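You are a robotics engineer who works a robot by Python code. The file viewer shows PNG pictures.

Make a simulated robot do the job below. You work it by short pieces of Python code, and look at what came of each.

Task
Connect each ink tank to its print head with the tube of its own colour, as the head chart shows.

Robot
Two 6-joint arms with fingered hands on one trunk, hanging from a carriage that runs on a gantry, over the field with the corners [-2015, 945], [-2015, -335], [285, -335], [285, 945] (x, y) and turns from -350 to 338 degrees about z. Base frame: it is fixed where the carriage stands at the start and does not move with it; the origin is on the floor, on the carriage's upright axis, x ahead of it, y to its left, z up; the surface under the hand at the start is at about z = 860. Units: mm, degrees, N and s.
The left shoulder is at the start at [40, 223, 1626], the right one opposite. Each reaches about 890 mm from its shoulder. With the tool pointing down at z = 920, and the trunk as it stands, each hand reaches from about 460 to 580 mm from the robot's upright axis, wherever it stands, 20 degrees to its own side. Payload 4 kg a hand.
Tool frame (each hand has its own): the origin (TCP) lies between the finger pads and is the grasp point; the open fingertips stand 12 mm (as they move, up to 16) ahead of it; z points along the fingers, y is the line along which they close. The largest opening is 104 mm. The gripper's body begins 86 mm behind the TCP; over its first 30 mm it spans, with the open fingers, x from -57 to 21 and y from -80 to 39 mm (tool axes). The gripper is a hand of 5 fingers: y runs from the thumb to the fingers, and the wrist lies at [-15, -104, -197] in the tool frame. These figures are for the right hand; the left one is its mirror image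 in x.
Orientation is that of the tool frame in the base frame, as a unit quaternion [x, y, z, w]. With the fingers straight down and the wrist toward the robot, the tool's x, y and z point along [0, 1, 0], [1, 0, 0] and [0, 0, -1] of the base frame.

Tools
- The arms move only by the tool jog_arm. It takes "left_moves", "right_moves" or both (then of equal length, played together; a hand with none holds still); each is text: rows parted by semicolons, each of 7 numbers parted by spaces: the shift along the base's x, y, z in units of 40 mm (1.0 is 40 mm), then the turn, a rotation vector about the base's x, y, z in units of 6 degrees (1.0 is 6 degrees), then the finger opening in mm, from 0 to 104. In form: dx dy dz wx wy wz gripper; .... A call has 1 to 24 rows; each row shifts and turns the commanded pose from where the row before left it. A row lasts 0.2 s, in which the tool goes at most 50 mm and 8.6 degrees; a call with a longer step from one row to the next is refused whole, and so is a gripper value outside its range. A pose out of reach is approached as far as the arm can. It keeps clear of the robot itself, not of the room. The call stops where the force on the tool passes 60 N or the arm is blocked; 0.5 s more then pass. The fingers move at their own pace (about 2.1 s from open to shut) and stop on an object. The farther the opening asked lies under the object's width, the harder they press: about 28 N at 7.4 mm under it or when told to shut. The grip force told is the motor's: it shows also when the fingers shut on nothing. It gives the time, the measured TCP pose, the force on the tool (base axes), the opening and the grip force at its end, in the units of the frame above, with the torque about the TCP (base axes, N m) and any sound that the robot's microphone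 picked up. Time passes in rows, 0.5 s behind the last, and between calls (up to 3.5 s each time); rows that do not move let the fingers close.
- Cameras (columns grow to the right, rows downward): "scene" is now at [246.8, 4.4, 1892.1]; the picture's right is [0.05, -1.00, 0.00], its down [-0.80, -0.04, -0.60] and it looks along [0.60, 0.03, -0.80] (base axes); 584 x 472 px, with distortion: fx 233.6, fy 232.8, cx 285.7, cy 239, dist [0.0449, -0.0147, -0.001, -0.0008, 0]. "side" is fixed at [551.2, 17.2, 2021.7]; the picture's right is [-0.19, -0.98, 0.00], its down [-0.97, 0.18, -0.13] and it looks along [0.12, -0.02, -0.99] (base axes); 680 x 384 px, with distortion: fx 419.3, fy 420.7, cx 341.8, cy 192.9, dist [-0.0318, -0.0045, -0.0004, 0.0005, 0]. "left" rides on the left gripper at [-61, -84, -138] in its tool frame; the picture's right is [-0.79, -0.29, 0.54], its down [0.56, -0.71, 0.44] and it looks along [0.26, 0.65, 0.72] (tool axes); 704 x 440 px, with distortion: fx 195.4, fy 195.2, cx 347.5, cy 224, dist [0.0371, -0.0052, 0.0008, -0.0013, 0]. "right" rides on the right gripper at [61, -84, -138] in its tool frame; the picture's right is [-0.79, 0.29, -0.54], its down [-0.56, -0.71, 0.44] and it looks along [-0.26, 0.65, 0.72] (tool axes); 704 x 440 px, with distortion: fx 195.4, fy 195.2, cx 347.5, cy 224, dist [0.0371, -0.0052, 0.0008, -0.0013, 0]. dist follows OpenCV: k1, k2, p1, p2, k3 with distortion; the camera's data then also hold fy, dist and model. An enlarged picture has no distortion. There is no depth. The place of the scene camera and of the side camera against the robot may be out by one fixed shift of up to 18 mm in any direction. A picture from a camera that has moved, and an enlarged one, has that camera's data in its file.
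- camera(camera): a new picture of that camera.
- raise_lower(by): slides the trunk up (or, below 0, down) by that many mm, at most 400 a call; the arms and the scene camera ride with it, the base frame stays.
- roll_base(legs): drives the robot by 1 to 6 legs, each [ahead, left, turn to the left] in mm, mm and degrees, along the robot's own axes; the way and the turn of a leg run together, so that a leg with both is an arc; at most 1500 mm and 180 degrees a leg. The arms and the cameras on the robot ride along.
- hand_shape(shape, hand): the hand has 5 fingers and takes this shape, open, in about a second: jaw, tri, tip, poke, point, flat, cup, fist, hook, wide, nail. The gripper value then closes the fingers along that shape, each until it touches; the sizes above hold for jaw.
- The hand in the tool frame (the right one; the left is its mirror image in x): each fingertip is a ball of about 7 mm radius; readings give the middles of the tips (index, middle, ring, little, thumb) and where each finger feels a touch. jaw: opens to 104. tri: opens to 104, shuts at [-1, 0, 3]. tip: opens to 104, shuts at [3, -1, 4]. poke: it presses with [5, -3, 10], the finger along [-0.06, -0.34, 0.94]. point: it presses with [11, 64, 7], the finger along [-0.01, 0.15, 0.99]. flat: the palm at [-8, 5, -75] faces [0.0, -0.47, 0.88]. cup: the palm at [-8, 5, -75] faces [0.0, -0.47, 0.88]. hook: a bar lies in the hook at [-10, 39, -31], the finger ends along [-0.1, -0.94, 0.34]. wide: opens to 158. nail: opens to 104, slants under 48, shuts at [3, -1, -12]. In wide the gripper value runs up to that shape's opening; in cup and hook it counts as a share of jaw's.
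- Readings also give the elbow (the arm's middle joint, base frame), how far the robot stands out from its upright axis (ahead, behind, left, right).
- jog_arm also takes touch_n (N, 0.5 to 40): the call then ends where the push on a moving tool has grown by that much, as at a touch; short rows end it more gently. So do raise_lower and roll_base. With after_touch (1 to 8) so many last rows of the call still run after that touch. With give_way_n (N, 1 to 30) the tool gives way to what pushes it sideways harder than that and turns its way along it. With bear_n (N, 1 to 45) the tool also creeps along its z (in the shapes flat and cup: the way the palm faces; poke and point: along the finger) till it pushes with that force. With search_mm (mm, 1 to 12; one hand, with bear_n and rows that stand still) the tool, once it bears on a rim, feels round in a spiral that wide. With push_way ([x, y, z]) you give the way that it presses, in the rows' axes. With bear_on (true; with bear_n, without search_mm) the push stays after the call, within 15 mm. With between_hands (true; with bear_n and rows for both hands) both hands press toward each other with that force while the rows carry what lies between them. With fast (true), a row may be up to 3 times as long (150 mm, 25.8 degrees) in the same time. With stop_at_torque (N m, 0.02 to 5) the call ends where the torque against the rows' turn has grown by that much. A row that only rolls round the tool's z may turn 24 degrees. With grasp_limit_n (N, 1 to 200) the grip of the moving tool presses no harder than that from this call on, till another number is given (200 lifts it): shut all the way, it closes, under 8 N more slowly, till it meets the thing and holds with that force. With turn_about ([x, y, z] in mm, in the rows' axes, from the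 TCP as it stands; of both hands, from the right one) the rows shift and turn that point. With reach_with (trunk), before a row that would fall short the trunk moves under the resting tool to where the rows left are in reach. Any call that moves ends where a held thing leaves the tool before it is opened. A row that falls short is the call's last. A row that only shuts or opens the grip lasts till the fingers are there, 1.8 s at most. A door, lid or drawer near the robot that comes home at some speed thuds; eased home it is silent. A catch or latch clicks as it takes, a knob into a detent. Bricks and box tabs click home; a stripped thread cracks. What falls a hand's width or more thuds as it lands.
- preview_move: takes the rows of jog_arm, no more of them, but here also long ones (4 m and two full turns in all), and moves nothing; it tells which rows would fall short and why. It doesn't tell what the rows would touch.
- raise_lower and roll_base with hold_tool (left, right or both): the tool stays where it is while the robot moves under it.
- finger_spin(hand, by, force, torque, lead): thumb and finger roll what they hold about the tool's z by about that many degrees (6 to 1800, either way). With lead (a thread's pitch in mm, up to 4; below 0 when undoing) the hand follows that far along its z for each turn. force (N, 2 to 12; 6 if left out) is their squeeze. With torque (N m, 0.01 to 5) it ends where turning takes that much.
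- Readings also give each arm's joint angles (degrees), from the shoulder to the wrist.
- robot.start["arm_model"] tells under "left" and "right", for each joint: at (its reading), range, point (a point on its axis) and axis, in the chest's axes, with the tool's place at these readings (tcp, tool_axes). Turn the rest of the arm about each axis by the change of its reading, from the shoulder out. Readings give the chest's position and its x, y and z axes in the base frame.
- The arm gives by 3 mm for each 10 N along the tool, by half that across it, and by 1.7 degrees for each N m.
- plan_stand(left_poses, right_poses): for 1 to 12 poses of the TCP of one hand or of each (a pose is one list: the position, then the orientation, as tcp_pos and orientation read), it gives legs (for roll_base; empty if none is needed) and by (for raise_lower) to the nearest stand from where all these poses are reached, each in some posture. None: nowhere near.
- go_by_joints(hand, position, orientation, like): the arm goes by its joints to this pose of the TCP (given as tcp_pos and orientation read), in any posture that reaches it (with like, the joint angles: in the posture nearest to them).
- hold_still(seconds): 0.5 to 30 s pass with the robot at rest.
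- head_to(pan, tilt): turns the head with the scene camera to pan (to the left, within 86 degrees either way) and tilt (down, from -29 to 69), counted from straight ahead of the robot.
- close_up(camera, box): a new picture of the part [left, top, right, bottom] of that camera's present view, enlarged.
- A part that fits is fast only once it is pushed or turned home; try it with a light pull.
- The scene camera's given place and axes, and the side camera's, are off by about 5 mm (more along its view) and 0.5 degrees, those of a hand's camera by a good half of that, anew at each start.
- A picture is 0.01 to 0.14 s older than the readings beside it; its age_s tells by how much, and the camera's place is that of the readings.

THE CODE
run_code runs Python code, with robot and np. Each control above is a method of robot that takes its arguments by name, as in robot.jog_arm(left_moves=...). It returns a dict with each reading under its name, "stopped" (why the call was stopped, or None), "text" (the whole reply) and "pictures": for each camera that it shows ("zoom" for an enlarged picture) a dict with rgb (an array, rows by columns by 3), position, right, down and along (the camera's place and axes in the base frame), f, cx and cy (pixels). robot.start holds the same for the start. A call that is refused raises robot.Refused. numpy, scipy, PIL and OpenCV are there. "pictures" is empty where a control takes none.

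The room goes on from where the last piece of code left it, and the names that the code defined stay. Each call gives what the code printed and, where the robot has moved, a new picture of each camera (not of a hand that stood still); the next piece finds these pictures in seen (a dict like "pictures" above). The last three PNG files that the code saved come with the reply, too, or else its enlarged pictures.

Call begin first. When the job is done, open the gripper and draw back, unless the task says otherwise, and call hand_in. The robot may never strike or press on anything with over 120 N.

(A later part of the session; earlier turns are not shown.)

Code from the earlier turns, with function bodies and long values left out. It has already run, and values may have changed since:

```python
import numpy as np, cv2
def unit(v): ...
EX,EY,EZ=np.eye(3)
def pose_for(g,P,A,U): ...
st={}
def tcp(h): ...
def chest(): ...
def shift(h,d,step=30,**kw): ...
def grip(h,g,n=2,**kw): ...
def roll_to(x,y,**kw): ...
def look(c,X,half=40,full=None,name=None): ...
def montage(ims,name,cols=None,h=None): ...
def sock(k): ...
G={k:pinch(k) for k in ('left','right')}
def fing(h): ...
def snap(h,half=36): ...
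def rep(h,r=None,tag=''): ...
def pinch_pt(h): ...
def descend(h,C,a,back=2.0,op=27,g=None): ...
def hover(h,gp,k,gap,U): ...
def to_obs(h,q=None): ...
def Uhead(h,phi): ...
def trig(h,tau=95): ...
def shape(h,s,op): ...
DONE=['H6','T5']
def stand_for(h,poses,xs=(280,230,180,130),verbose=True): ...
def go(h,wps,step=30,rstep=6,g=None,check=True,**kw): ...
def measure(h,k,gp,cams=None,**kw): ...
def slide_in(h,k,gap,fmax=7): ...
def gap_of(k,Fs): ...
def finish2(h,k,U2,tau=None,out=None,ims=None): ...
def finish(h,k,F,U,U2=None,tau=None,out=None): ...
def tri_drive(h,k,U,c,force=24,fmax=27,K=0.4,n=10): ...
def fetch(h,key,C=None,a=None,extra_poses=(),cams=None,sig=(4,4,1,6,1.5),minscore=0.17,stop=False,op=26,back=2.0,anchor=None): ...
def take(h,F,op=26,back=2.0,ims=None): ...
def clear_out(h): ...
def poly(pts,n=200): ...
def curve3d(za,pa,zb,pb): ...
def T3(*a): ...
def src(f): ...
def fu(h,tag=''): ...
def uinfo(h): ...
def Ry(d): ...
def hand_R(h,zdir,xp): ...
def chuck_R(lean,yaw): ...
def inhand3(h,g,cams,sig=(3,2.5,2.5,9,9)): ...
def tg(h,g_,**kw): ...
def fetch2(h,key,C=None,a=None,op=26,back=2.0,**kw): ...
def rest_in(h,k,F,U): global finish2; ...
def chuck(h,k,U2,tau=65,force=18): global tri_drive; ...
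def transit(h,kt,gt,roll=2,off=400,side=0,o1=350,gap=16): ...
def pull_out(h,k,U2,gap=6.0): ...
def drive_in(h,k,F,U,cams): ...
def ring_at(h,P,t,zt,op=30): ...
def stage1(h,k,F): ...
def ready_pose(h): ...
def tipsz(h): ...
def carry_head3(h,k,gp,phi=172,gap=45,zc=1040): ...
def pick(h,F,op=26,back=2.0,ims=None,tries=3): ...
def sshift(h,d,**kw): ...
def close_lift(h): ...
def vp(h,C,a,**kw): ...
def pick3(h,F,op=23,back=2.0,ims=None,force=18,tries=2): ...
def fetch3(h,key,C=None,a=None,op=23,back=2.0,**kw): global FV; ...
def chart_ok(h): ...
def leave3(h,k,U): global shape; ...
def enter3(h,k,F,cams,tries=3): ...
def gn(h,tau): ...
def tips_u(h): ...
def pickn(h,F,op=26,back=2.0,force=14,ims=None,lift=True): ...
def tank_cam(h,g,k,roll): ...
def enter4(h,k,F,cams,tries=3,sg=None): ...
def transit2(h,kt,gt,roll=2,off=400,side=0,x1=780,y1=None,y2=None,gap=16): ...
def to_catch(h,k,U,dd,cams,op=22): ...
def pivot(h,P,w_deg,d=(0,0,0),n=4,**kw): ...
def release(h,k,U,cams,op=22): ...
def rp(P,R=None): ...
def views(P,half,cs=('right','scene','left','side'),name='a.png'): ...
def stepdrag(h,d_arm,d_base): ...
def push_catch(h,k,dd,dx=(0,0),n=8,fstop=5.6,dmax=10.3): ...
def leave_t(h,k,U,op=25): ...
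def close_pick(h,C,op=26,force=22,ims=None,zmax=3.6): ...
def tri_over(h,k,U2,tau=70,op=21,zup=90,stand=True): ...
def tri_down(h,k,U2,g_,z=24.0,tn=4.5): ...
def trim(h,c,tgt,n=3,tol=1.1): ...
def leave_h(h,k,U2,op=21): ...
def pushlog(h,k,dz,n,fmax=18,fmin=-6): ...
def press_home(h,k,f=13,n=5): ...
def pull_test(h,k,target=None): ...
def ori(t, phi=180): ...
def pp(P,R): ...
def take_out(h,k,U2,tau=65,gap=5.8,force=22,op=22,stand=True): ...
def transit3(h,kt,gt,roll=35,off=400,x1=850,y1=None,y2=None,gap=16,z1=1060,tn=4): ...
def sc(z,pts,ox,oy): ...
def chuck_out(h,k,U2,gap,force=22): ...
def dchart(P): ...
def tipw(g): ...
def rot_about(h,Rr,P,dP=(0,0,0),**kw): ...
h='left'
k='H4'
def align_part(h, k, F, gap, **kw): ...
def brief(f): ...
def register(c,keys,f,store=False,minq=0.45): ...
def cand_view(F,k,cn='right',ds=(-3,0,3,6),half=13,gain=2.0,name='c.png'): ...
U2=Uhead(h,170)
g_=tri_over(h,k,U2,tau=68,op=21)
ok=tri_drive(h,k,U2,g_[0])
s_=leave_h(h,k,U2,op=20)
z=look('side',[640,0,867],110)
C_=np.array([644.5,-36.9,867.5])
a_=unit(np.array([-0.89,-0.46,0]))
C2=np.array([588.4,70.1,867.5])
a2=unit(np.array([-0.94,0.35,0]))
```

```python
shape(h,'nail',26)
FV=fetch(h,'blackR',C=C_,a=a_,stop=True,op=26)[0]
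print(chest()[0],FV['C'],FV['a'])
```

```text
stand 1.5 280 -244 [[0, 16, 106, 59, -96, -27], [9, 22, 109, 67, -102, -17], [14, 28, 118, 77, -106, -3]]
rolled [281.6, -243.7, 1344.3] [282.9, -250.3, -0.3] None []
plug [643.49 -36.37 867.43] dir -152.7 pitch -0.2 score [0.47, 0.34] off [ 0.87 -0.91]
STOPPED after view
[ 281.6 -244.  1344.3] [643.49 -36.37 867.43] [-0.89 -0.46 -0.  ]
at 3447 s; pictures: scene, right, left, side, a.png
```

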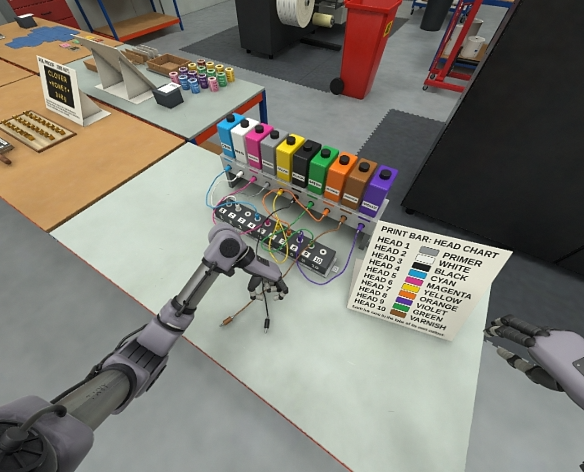

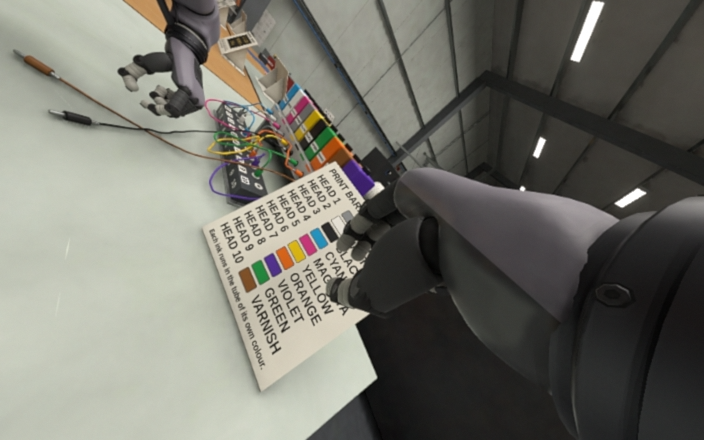

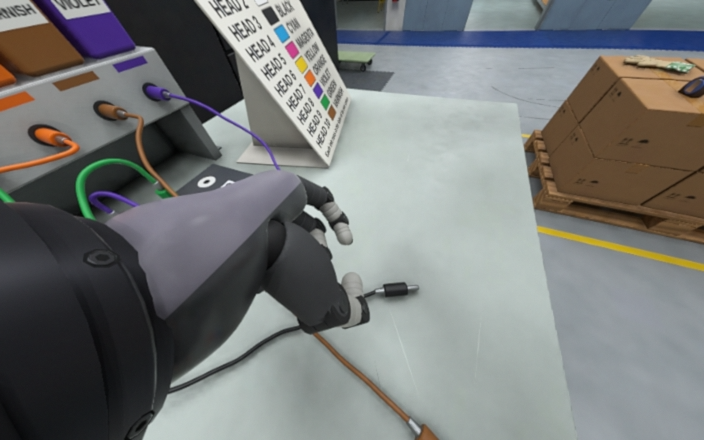

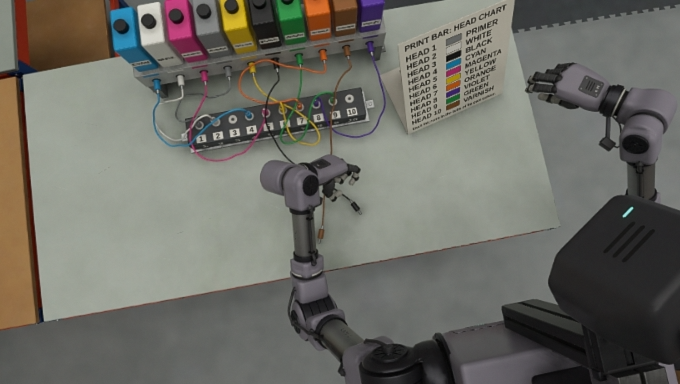

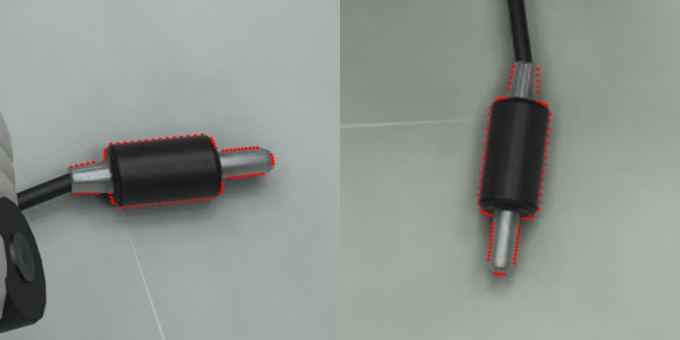

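```python
def down_check(h,FV,back=1.0,op=24):
    a=unit(FV['a']*[1,1,0]); descend(h,FV['C'],a,back=back,op=op)
    try: grip(h,op,3,bear_n=3,push_way=[0,0,-1])
    except RuntimeError as e: print('(cut)')
    tipsz(h); p,R=tcp(h); T_=[None if t is None else (p+R@np.array(t)).round(1) for t in st[h+'_touch']]; print(T_)
    return all(t is None or t[2]<864 for t in T_)
okd=down_check(h,FV); print(okd)
if okd:
    gp,ims=close_pick(h,FV['C'],op=24,force=24); print(gp, st[h+'_touch'])
else: montage([snap(h),look('scene',FV['C'],35)['rgb']],'c.png',2,h=300)
```

```text
down L t 3451.1 tcp [640.8, -37.4, 856.5] F [0.5, 0.3, 0.5] w 22.6 gf 0.1 q [ -1  17 107  60 -96 -26] touch row 10 
  pinch-C [-1.28  0.49  2.01]
  w 22.6 gf 0.1 idx [-7.9, 18.2, -11.9] thumb [0.0, -20.1, -12.8] touch [None, [4.7, -14.9, -6.3]] []
  tips z idx 868.8 mid 891.4 th 868.7 F [0.1, 0.4, 2.3] touch [False, True, False, False, True] w 23.1 gf 0.0
[None, array([661.5, -25.3, 869.4]), None, None, array([636.8, -22. , 859.8])]
False
at 3452 s; pictures: scene, left, side, c.png
```

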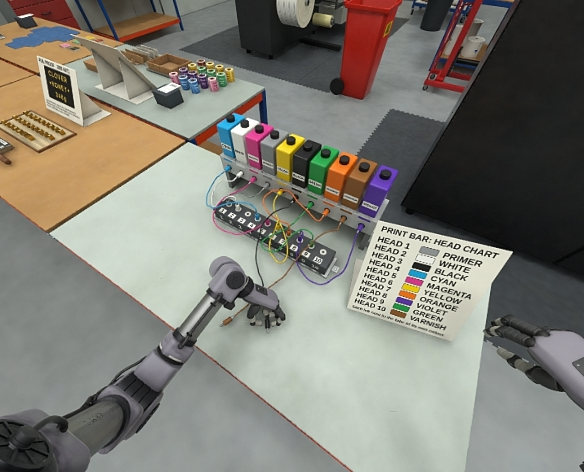

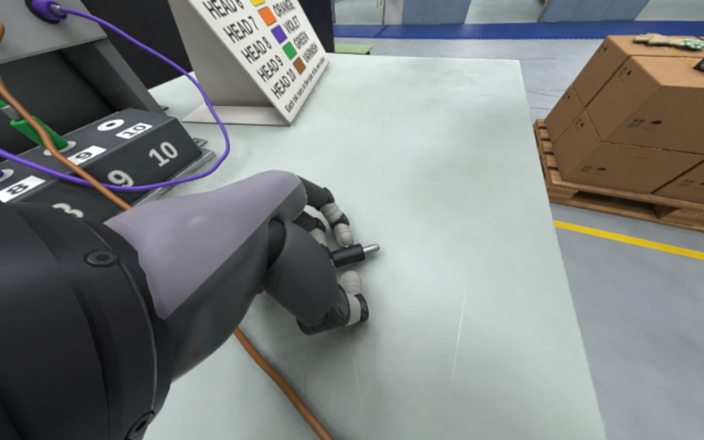

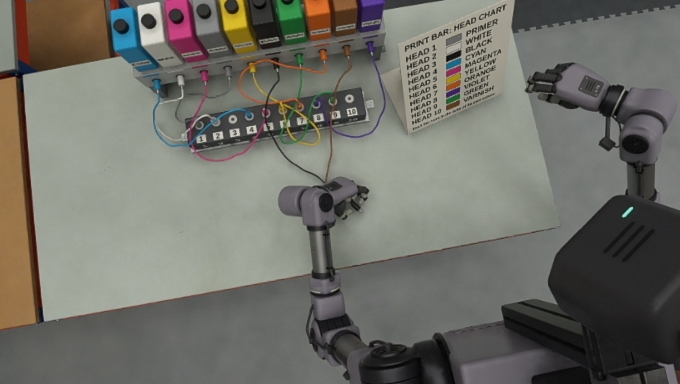

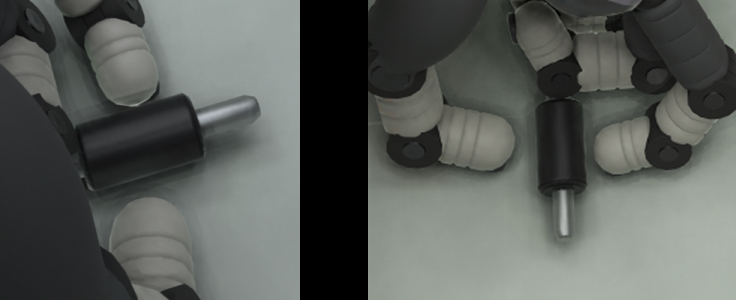

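```python
a=unit(FV['a']*[1,1,0]); lat=np.cross(EZ,a)
shift(h,[0,0,5],step=2.5); shift(h,-a*3.5+lat*0.8,step=2)
r=shift(h,[0,0,-6],step=1.5,touch_n=2)
try: grip(h,24,3,bear_n=3,push_way=[0,0,-1])
except RuntimeError as e: print('(cut)')
tipsz(h); p,R=tcp(h); T_=[None if t is None else (p+R@np.array(t)).round(1) for t in st[h+'_touch']]; print(T_, (pinch_pt(h)-FV['C'])@a)
montage([snap(h),look('scene',FV['C'],35)['rgb']],'c.png',2,h=300)
```

```text
tips z idx 869.2 mid 892.5 th 870.2 F [0.1, -0.5, 2.0] touch [False, False, False, False, True] w 24.8 gf 0.1
[None, None, None, None, array([640.2, -20.2, 860.2])] -3.9537993510366345
at 3456 s; pictures: scene, side, c.png
```

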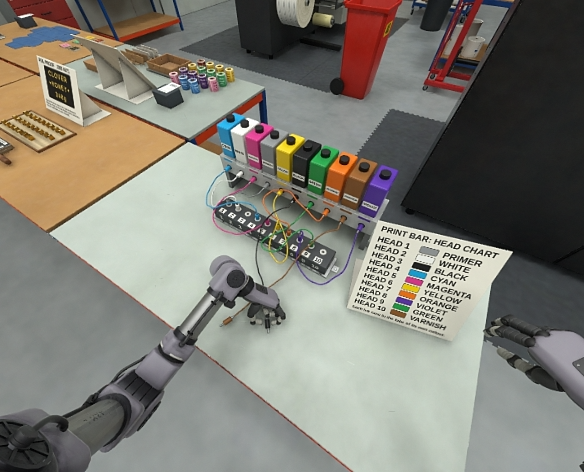

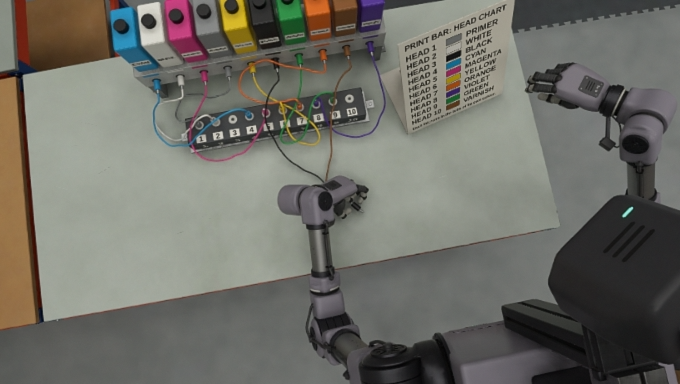

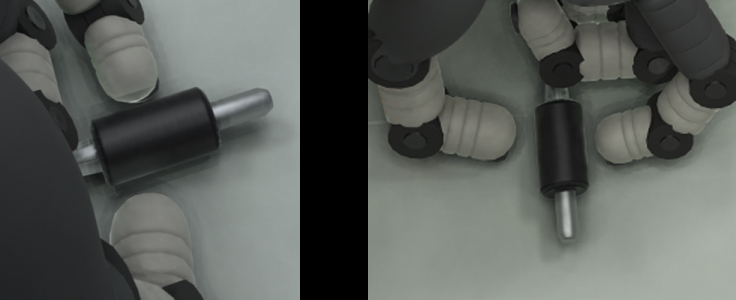

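```python
gp,ims=close_pick(h,FV['C'],op=24,force=24); print(gp, st[h+'_touch'])
```

```text
tips z idx 869.4 mid 892.7 th 869.6 F [-0.3, 0.7, 3.5] touch [False, False, False, False, True] w 24.8 gf 0.0
  tips z idx 867.2 mid 898.5 th 868.4 F [-1.0, 2.0, 3.0] touch [True, False, False, False, True] w 11.5 gf 5.0
  w 7.9 gf 11.1 idx [-7.5, 8.1, -11.6] thumb [0.7, -14.4, -13.6] touch [[-5.4, 3.7, -12.1], [0.1, -10.2, -12.3]] []
inhand dC(a,lat,u) [ 5.57 -1.42 -1.34] yaw,pitch [-1.32  2.47] score [0.41, 0.25] off [-0.23 -2.09]
  plug beyond tips 1.2
(array([-7.51, -3.44, -8.81]), array([-0.86, -0.23,  0.46]), array([-0.46, -0.07, -0.89])) [[-5.4, 3.7, -12.1], None, None, None, [0.1, -10.2, -12.3]]
at 3461 s; pictures: scene, left, side, a.png
```

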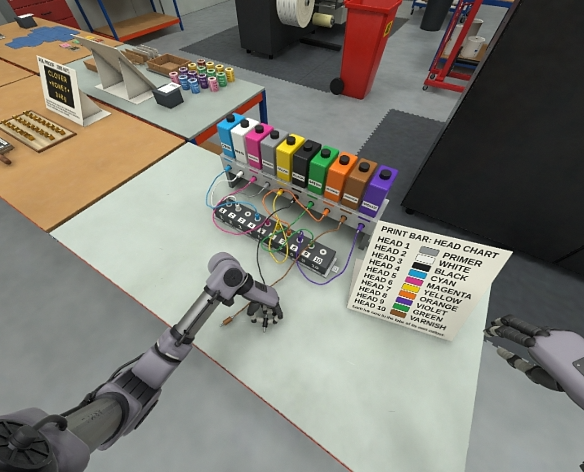

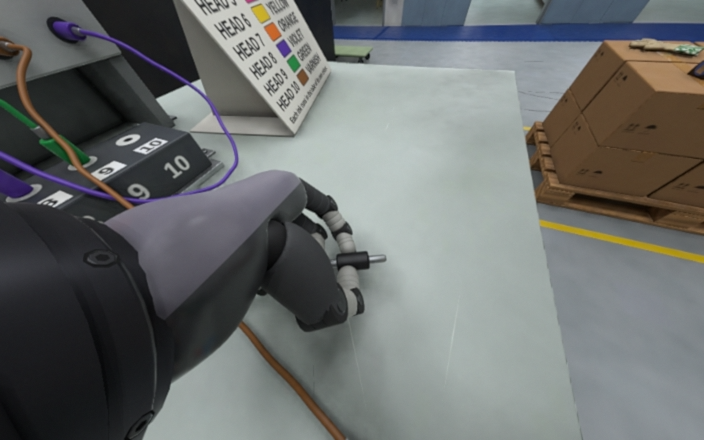

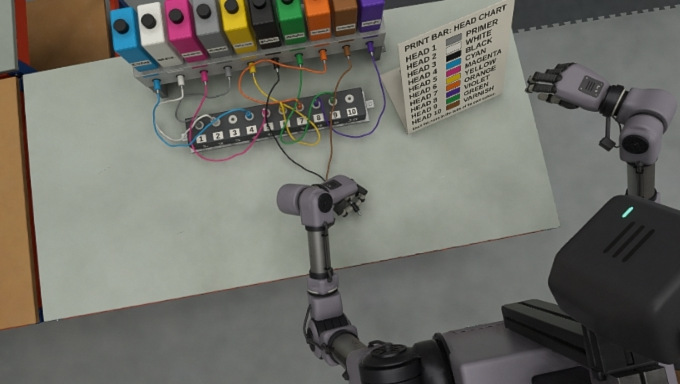

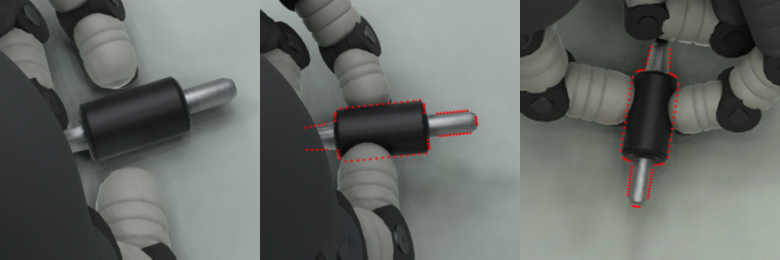

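```python
k='H10'; S=sock(k); phi=162; U=Uhead(h,phi); a0=tcp(h)[1]@gp[1]
x,y=stand_for(h,[hover(h,gp,k,-10,U),pose_for(gp,[880,S[1],1070],-EZ,U),pose_for(trig(h,68),S+[0,0,24],-EZ,Uhead(h,160))],xs=(280,))
p,R=hover(h,gp,k,-8,U); print(((R@np.array(st[h+'_fingertips']).T).T+p).round().astype(int).tolist(),'cam',(p+R@[-61,-84,-138]).round(),'wrist',(p+R@[15,-104,-197]).round())
go(h,[pp([680,-45,960],ori(0.05,phi)),pp([760,-60,1060],ori(0.35,phi)),pp([830,-70,1100],ori(0.75,phi)),pp([870,-72,1090],ori(1,phi))],step=12,rstep=4); tipsz(h)
roll_to(x,y,hold_tool=h); tipsz(h)
r=go(h,[hover(h,gp,k,95,U),hover(h,gp,k,60,U)],step=6,touch_n=3); rep(h); fing(h)
zz=views(sock(k)+[-30,40,30],120,cs=('left','scene','right','side'),name='c.png')
```

```text
stand 0.8 280 -330 [[13, 7, 89, 48, -33, -103], [9, 9, 117, 32, -52, -79], [33, 7, 78, 36, -80, -76]]
[[935, -84, 938], [898, -78, 971], [897, -71, 989], [898, -65, 1004], [928, -61, 940]] cam [774. -49. 929.] wrist [ 744.  -16. 1016.]
[[   0.   18.  110.   60.  -97.  -23.]
 [   4.   17.  115.   59. -100.  -20.]
 [   8.   15.  118.   57. -103.  -18.]
 [  11.   12.  122.   50. -106.  -21.]
 [  16.    7.  124.   42. -108.  -26.]
 [  19.    2.  125.   33. -107.  -35.]
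 [  19.   -5.  126.   22. -100.  -49.]
 [  18.  -10.  126.   15.  -90.  -63.]
 [  14.  -13.  124.   14.  -74.  -77.]]
Traceback (most recent call last):
  File "code403", line 4, in <module>
    go(h,[pp([680,-45,960],ori(0.05,phi)),pp([760,-60,1060],ori(0.35,phi)),pp([830,-70,1100],ori(0.75,phi)),pp([870,-72,1090],ori(1,phi))],step=12,rstep=4); tipsz(h)
    ~~^^^^^^^^^^^^^^^^^^^^^^^^^^^^^^^^^^^^^^^^^^^^^^^^^^^^^^^^^^^^^^^^^^^^^^^^^^^^^^^^^^^^^^^^^^^^^^^^^^^^^^^^^^^^^^^^^^^^^^^^^^^^^^^^^^^^^^^^^^^^^^^^^^^^^
RuntimeError: path not reachable e=0.1
at 3461 s; pictures: none, as the robot has not moved
```

```python
go(h,[pp([680,-45,960],ori(0.05,phi)),pp([740,-55,1030],ori(0.2,phi))],step=12,rstep=4); tipsz(h)
roll_to(280,-332,hold_tool=h); tipsz(h)
go(h,[pp([790,-62,1070],ori(0.45,phi)),pp([840,-70,1090],ori(0.8,phi)),pp([875,-72,1085],ori(1,phi))],step=12,rstep=4); tipsz(h)
r=go(h,[hover(h,gp,k,95,U),hover(h,gp,k,60,U)],step=6,touch_n=3); rep(h); fing(h)
zz=views(sock(k)+[-30,40,30],120,cs=('left','scene','right','side'),name='c.png')
```

```text
tips z idx 1032.0 mid 1075.1 th 1031.4 F [-0.8, 0.8, -0.5] touch [True, False, False, False, True] w 7.8 gf 11.1
rolled [279.7, -331.8, 1344.6] [279.7, -328.1, -0.1] None []
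  tips z idx 1032.0 mid 1075.1 th 1031.4 F [0.0, 0.9, -0.3] touch [True, False, False, False, True] w 7.8 gf 10.9
  tips z idx 1090.7 mid 1124.8 th 1091.8 F [-0.6, -0.8, 1.0] touch [True, False, False, False, True] w 7.8 gf 10.6
 L t 3476.0 tcp [946.6, -72.7, 1003.3] F [-0.1, 0.4, -0.2] w 7.8 gf 10.2 q [ 14   7  98  39 -41 -91]  
  w 7.8 gf 10.2 idx [-6.7, 9.1, -10.8] thumb [-1.3, -14.5, -13.8] touch [[-5.4, 5.5, -10.2], [-2.0, -9.2, -11.5]] []
at 3476 s; pictures: scene, right, left, side, c.png
```

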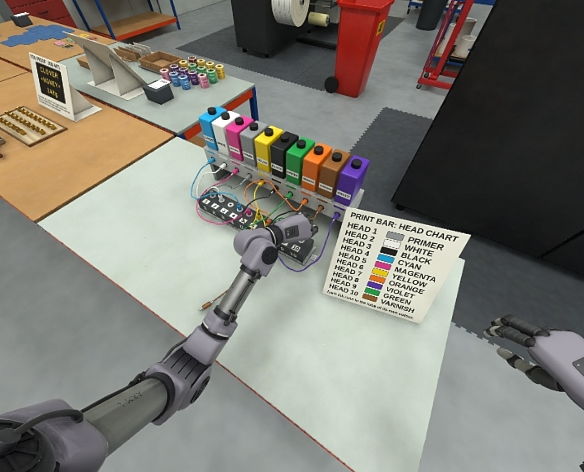

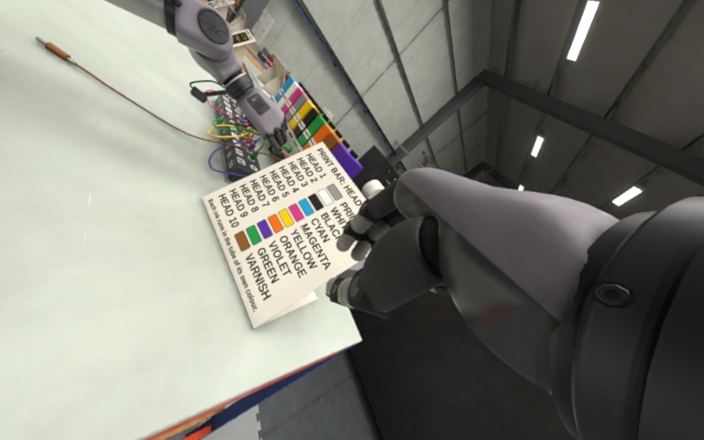

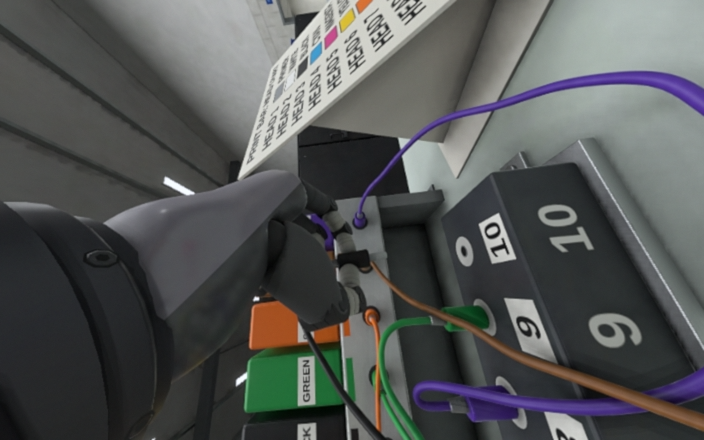

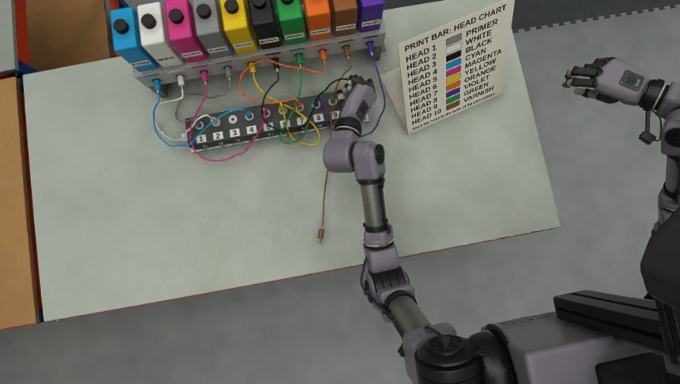

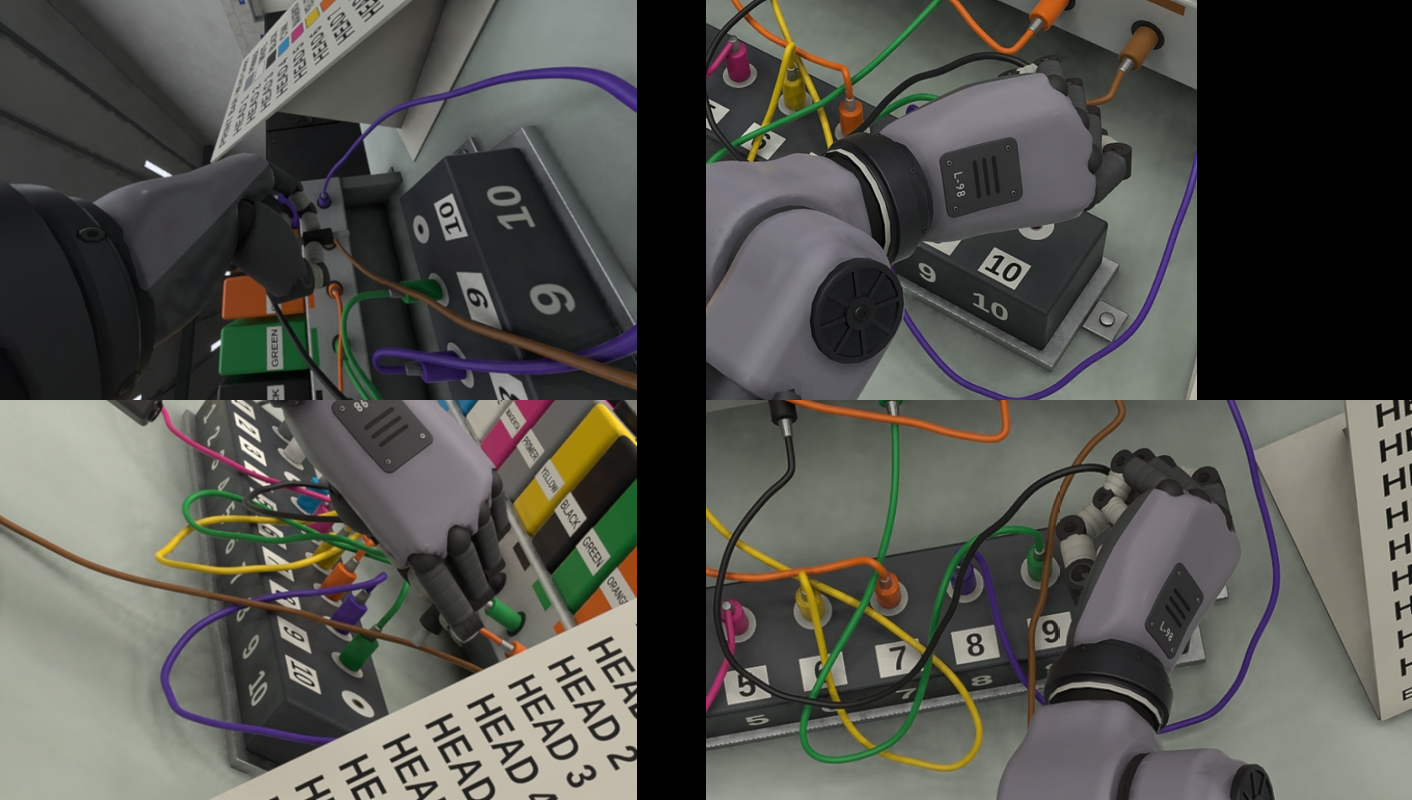

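```python
r=go(h,[hover(h,gp,k,24,U)],step=4,touch_n=3); rep(h); fing(h)
cams=[h,'right']
F=measure(h,k,gp,cams=cams,sig=(2,1.3,1.2,3,8)); 
montage(F['ims'],'a.png',2,h=360)
zz=views(sock(k)+[0,15,25],50,cs=('left','scene','right','side'),name='c.png')
```

```text
L t 3478.2 tcp [944.8, -71.7, 969.1] F [0.2, -0.5, -0.6] w 7.8 gf 11.4 q [ 13   7  94  42 -37 -96]  
  w 7.8 gf 11.4 idx [-6.7, 9.1, -10.8] thumb [-1.3, -14.5, -13.8] touch [[-5.1, 4.4, -10.0], [-1.2, -9.1, -10.6]] []
[('left', [0.2, 0.8, 0.2], ['H10']), ('right', [0.2, -0.5, -0.9], ['H10'])]
meas lat [ 0.1  -2.58  0.  ] gap 25.3 axis [-0.04 -0.07 -1.  ] ang 4.5 score [0.34, 0.36] | inhand [ 4.84 -0.41 -2.32] [1.57 6.  ]
at 3478 s; pictures: scene, left, side, a.png, c.png
```

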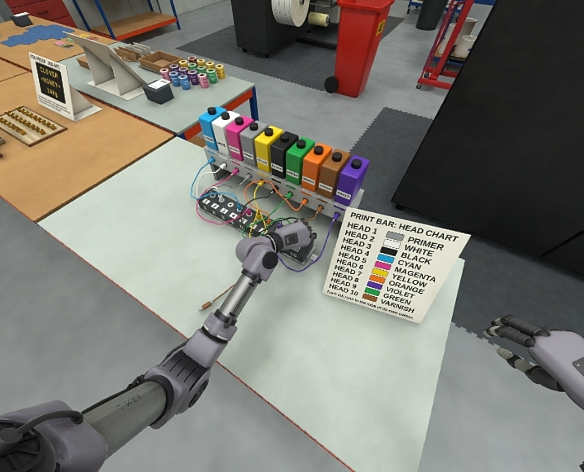

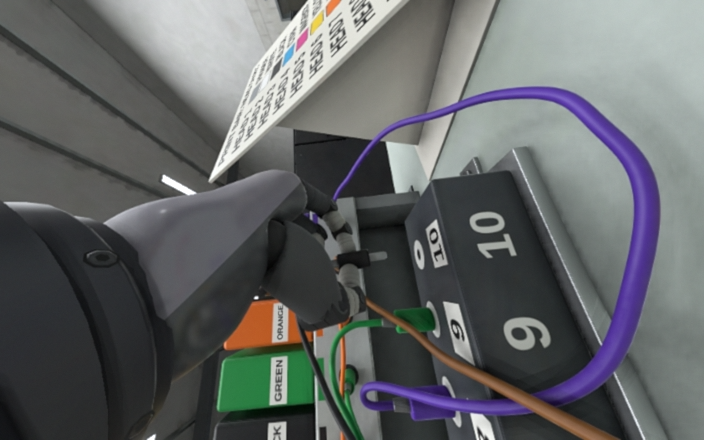

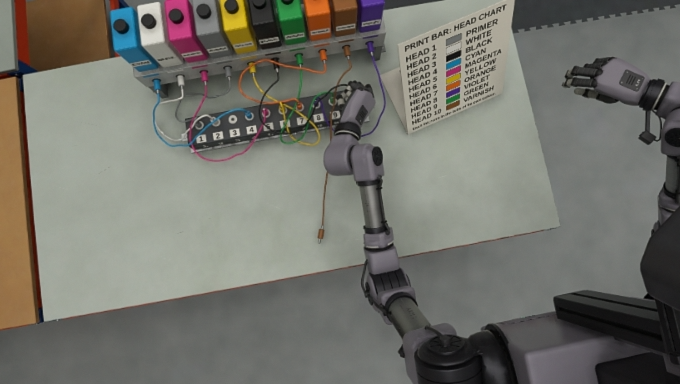

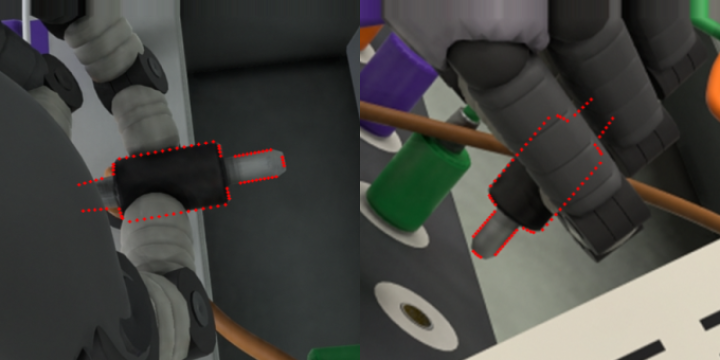

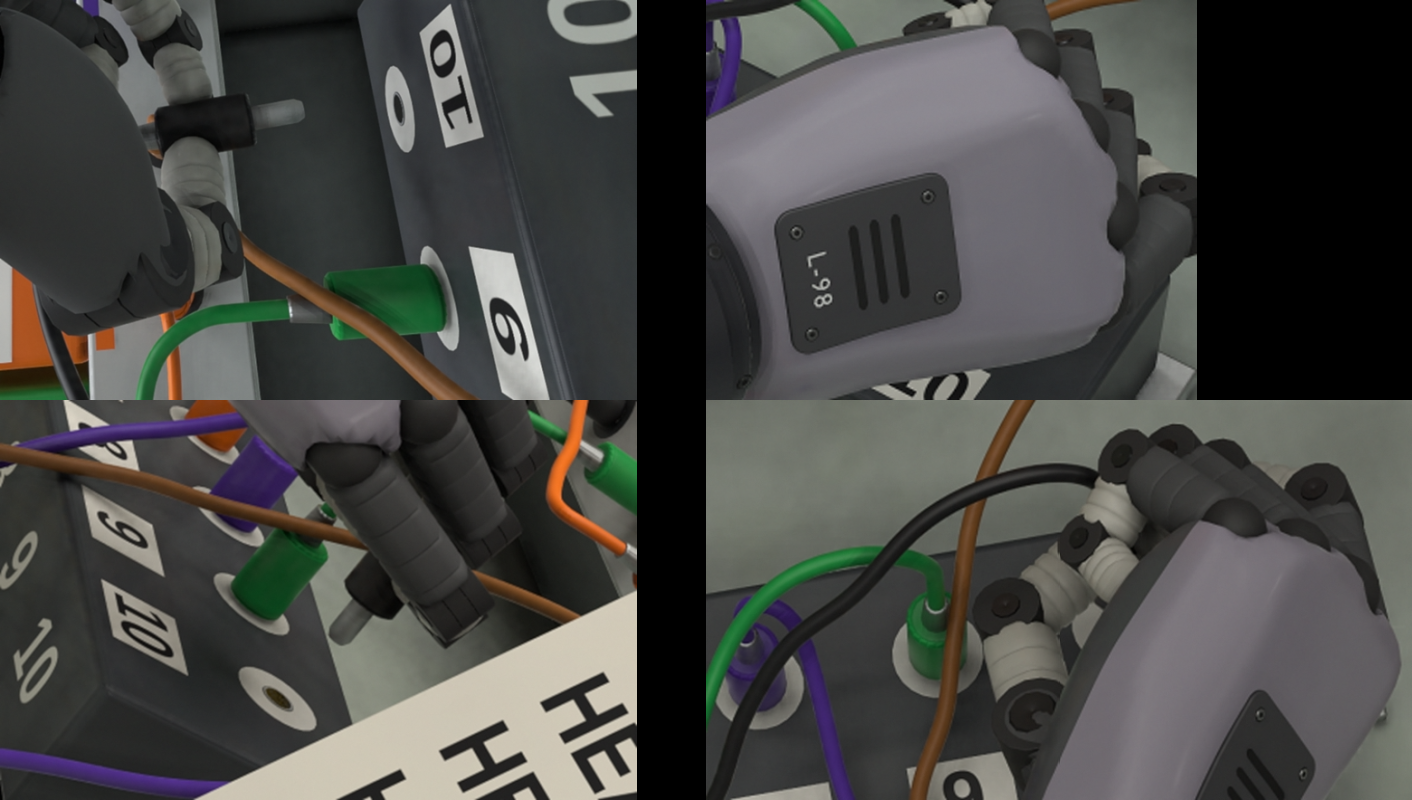

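```python
F,dd=enter4(h,k,F,cams,sg=(1.5,1,1,1.5,3)); print(dd)
tg(h,0,grasp_limit_n=15)
d=push_catch(h,k,dd-0.5,n=9); print(d)
F2=measure(h,k,F['g'],cams=cams,sig=(1.5,1,1,1.5,3)); montage(F2['ims'],'c.png',h=330)
```

```text
[('left', [0.0, 0.7, -0.3], ['H10']), ('right', [0.2, -0.5, -0.9], ['H10'])]
meas lat [-0.12  0.42  0.  ] gap 9.9 axis [ 0.01 -0.01 -1.  ] ang 0.8 score [0.27, 0.17] | inhand [ 4.94  0.29 -2.83] [2.21 5.27]
[('left', [-0.0, -0.1, 0.0], ['H10']), ('right', [0.2, -0.5, -0.9], ['H10'])]
meas lat [0.09 0.13 0.  ] gap 4.8 axis [-0.01  0.01 -1.  ] ang 1.2 score [0.31, 0.14] | inhand [ 4.31 -1.69 -2.22] [1.16 6.02]
entry 1.2 L t 3482.7 tcp [943.5, -71.0, 942.8] F [1.5, -0.1, 0.5] w 6.7 gf 11.3 q [  12    6   91   44  -33 -105] touch row 10 
[('left', [0.0, -0.1, 0.5], ['H10']), ('right', [0.1, -0.5, -0.9], ['H10'])]
meas lat [-0.07 -0.05  0.  ] gap -2.2 axis [-0.03  0.01 -1.  ] ang 1.8 score [0.29, 0.13] | inhand [ 5.8  -0.68 -3.27] [1.34 7.05]
[('left', [0.1, 0.2, 0.5], ['H10']), ('right', [0.0, -0.5, -1.0], ['H10'])]
meas lat [-0.64  1.42  0.  ] gap 3.3 axis [-0.02  0.   -1.  ] ang 1.4 score [0.3, 0.12] | inhand [ 7.24 -1.02 -3.41] [0.97 8.32]
[('left', [0.1, 0.5, -0.1], ['H10']), ('right', [0.2, -0.5, -0.8], ['H10'])]
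meas lat [ 0.09 -0.34  0.  ] gap 3.6 axis [-0.   -0.01 -1.  ] ang 0.3 score [0.28, 0.16] | inhand [ 4.99  0.06 -3.06] [1.13 8.31]
entry 2.3 L t 3486.2 tcp [942.9, -71.1, 943.0] F [-0.3, 1.0, 0.3] w 6.5 gf 10.6 q [  12    6   90   49  -30 -110]  
[('left', [0.0, 0.0, 0.0], []), ('right', [0.2, -0.5, -0.9], ['H10'])]
meas lat [-0.43 -1.28  0.  ] gap -2.2 axis [-0.01  0.   -1.  ] ang 0.7 score [0.33, 0.14] | inhand [ 5.    0.29 -2.62] [0.5  8.81]
2.2467135455905805
  d 2.5 [943.6 -69.8 942. ] [0.5, -0.2, 1.6] [ 1. 19.  0.] 7.5 7.7
  d 4.0 [942.9 -71.4 940.5] [2.2, -1.5, 2.6] [38. 41.  0.] 14.9 7.5
  d 3.8 [945.  -71.9 940.7] [-0.1, -0.4, 4.3] [ 15. -23.   0.] 15.5 7.7
  d 4.1 [945.3 -71.8 940.4] [-0.1, 0.0, 4.2] [-57. -13.   0.] 15.0 7.7
  d 6.9 [943.3 -69.9 937.6] [1.1, -0.1, 3.8] [23. -8.  0.] 14.8 7.7
  d 7.0 [943.1 -69.8 937.5] [1.0, -1.1, 4.0] [ 50. -22.   0.] 15.4 7.7
  d 7.8 [944.4 -71.2 936.7] [0.1, 0.7, 6.1] [-50. -14.   0.] 14.9 7.7
7.8467135455904895
[('left', [0.0, 0.0, 0.0], []), ('right', [0.1, -0.5, -0.9], ['H10'])]
meas lat [ 0.92 -1.62  0.  ] gap -7.6 axis [-0.01  0.   -1.  ] ang 0.4 score [0.25, 0.07] | inhand [ 4.03  0.36 -2.44] [0.79 8.61]
at 3493 s; pictures: scene, left, side, a.png, c.png
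```

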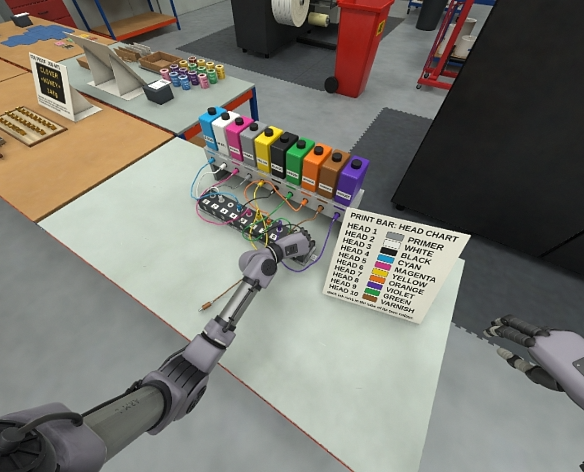

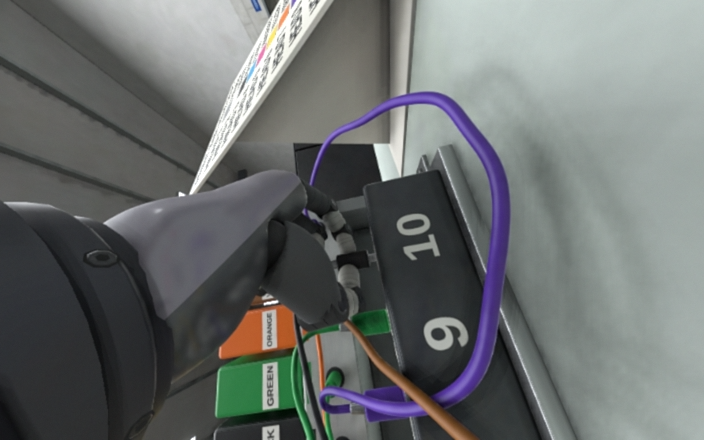

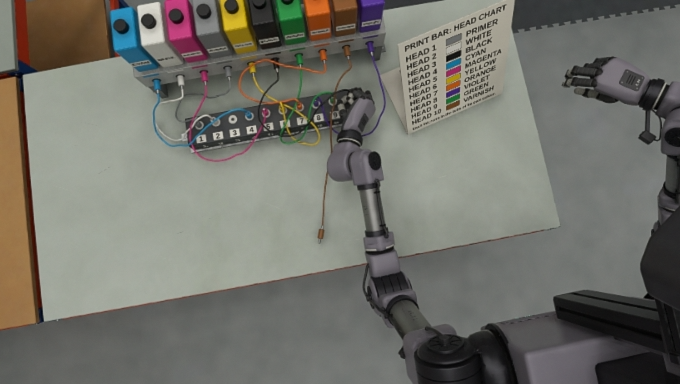

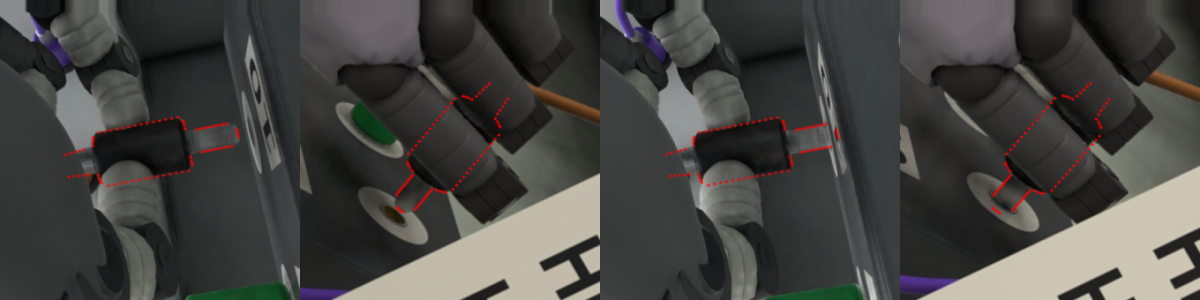

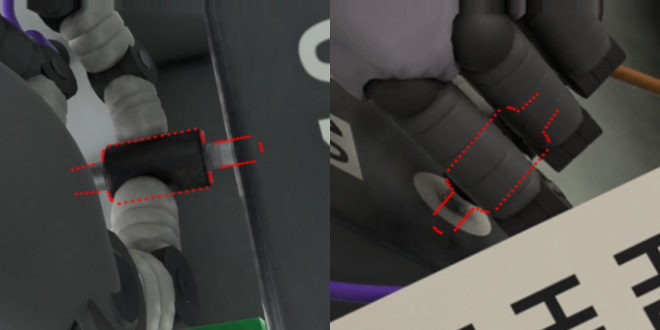

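```python
Fs=release(h,k,U,cams,op=19); g0=(Fs['C']-sock(k))[2]-13; print(g0)
if 3.5<g0<8 and np.linalg.norm((Fs['C']-sock(k))[:2])<3.5:
    U2=Uhead(h,160)
    g_=tri_over(h,k,U2,tau=68,op=22)
    zz=views(sock(k)+[0,0,50],70,cs=('left','scene','right'),name='b.png')
```

```text
open L t 3494.9 tcp [941.6, -71.5, 935.9] F [0.0, 0.3, 0.3] w 19.7 gf 0.0 q [  12    6   90   50  -29 -111]  
 L t 3496.3 tcp [937.5, -72.7, 947.1] F [-0.6, -0.6, 0.4] w 19.5 gf 0.0 q [  10    6   92   48  -30 -108]  
 L t 3497.7 tcp [923.5, -77.8, 958.7] F [0.1, -0.2, 0.3] w 19.5 gf 0.0 q [   8    5   98   44  -32 -104]  
H10 shoulder gap 5.8 lat [ 0.33 -0.16  0.  ] axis [-0.03  0.01 -1.  ] [0.31, 0.18]
5.75676574693648
stand 0.0 280 -332 [[33, 8, 78, 36, -80, -76], [36, 8, 85, 36, -88, -71]]
over L t 3506.1 tcp [925.9, -73.6, 1007.9] F [-0.4, 0.2, 0.0] w 20.5 gf 0.1 q [ 35   8  86  36 -89 -70]  
  w 20.5 gf 0.1 idx [-7.3, 17.2, 3.9] thumb [-0.5, -16.7, 3.2] touch None
at 3506 s; pictures: scene, left, side, a.png, b.png
```

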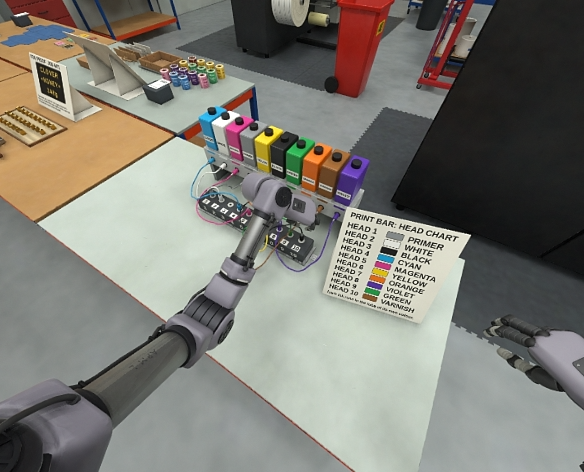

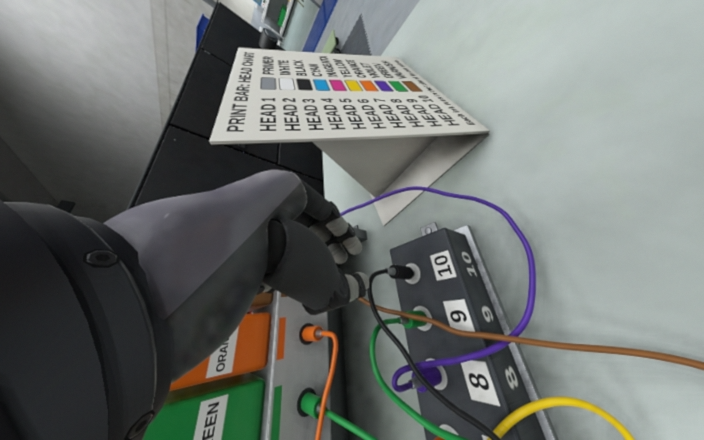

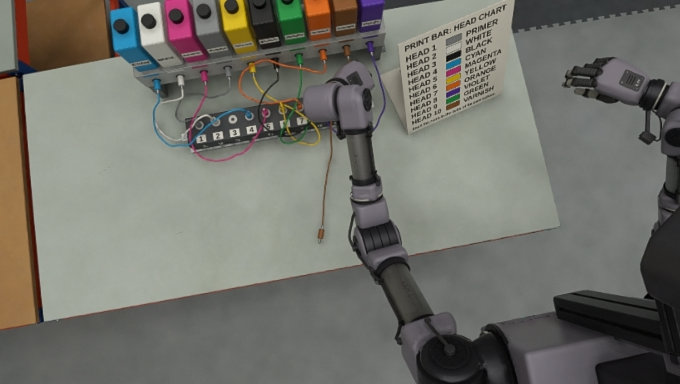

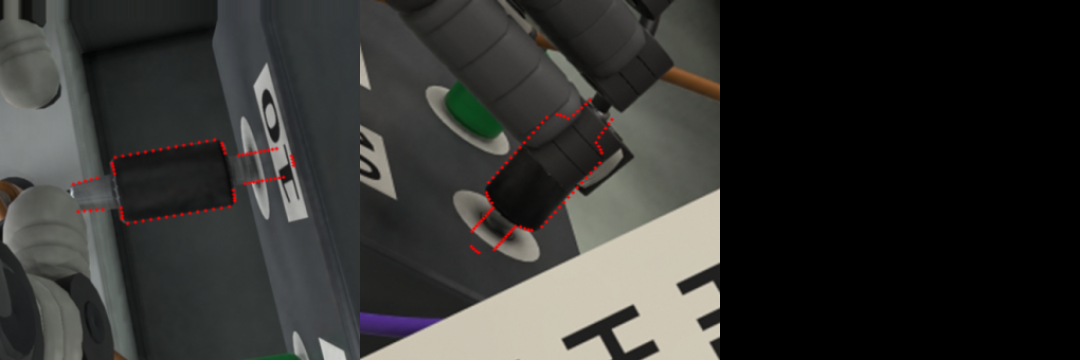

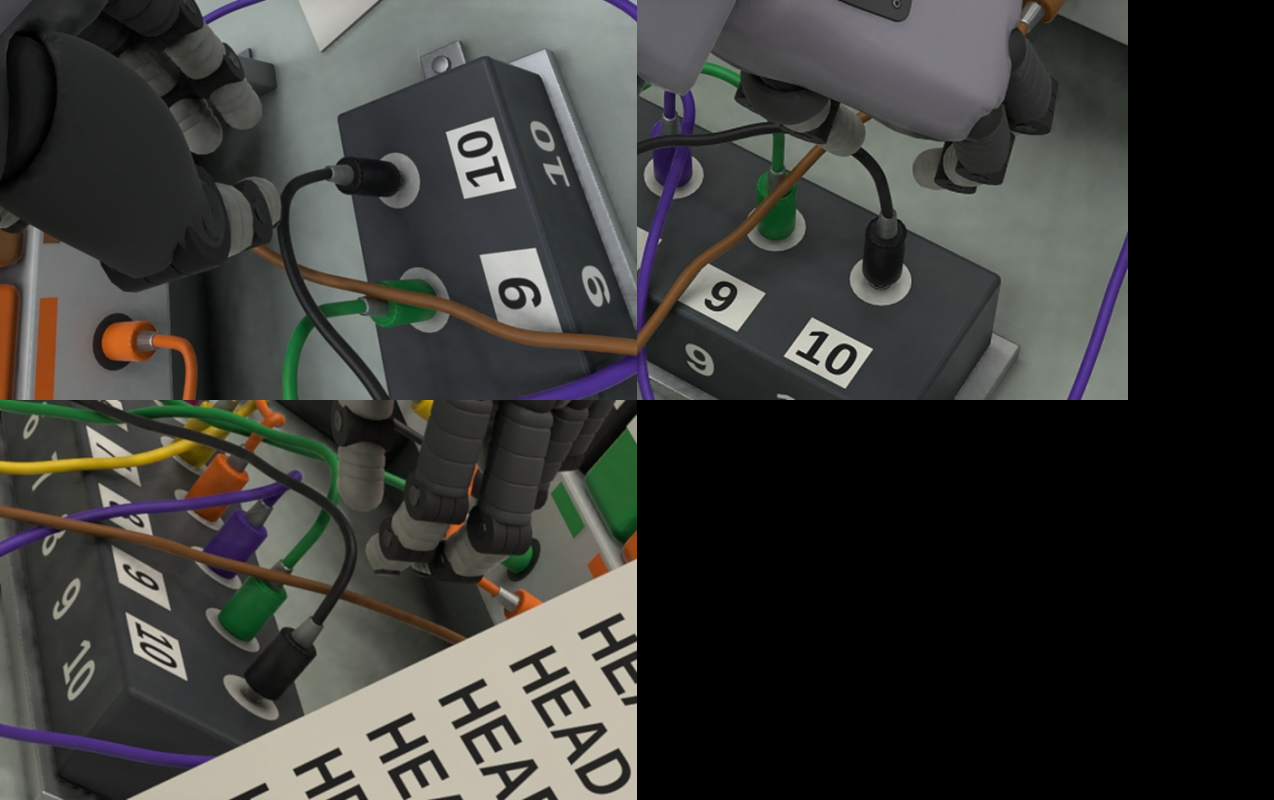

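```python
S=sock(k)
r=go(h,[pose_for(g_,S+[-16,-3,90],-EZ,U2),pose_for(g_,S+[-16,-3,54],-EZ,U2)],step=5,touch_n=4); rep(h)
e=tri_down(h,k,U2,g_,z=24.0); assert e is not None
e=trim(h,g_[0],sock(k)+[0,0,24.3]); fing(h)
zz=views(sock(k)+[0,0,30],40,cs=('left','right','scene'),name='c.png')
```

```text
L t 3508.7 tcp [914.9, -76.1, 970.5] F [0.0, -0.4, -0.2] w 21.0 gf 0.0 q [ 32   8  86  36 -85 -72]  
48 L t 3510.0 tcp [930.9, -72.1, 965.3] F [0.7, 0.2, 0.3] w 21.0 gf 0.1 q [ 34   8  81  36 -83 -74]  
at grip L t 3513.4 tcp [929.8, -72.3, 940.7] F [-0.7, -0.1, -0.6] w 21.0 gf 0.1 q [ 33   8  78  36 -80 -76]  
  e [-0.82  0.33 -0.7 ] None
  trim [ 1.6 -0.3 -0.7] [-0.1, -0.2, 0.2]
  w 21.0 gf 0.0 idx [-8.0, 18.1, 3.1] thumb [0.1, -19.1, 3.5] touch None
at 3515 s; pictures: scene, left, side, c.png
```

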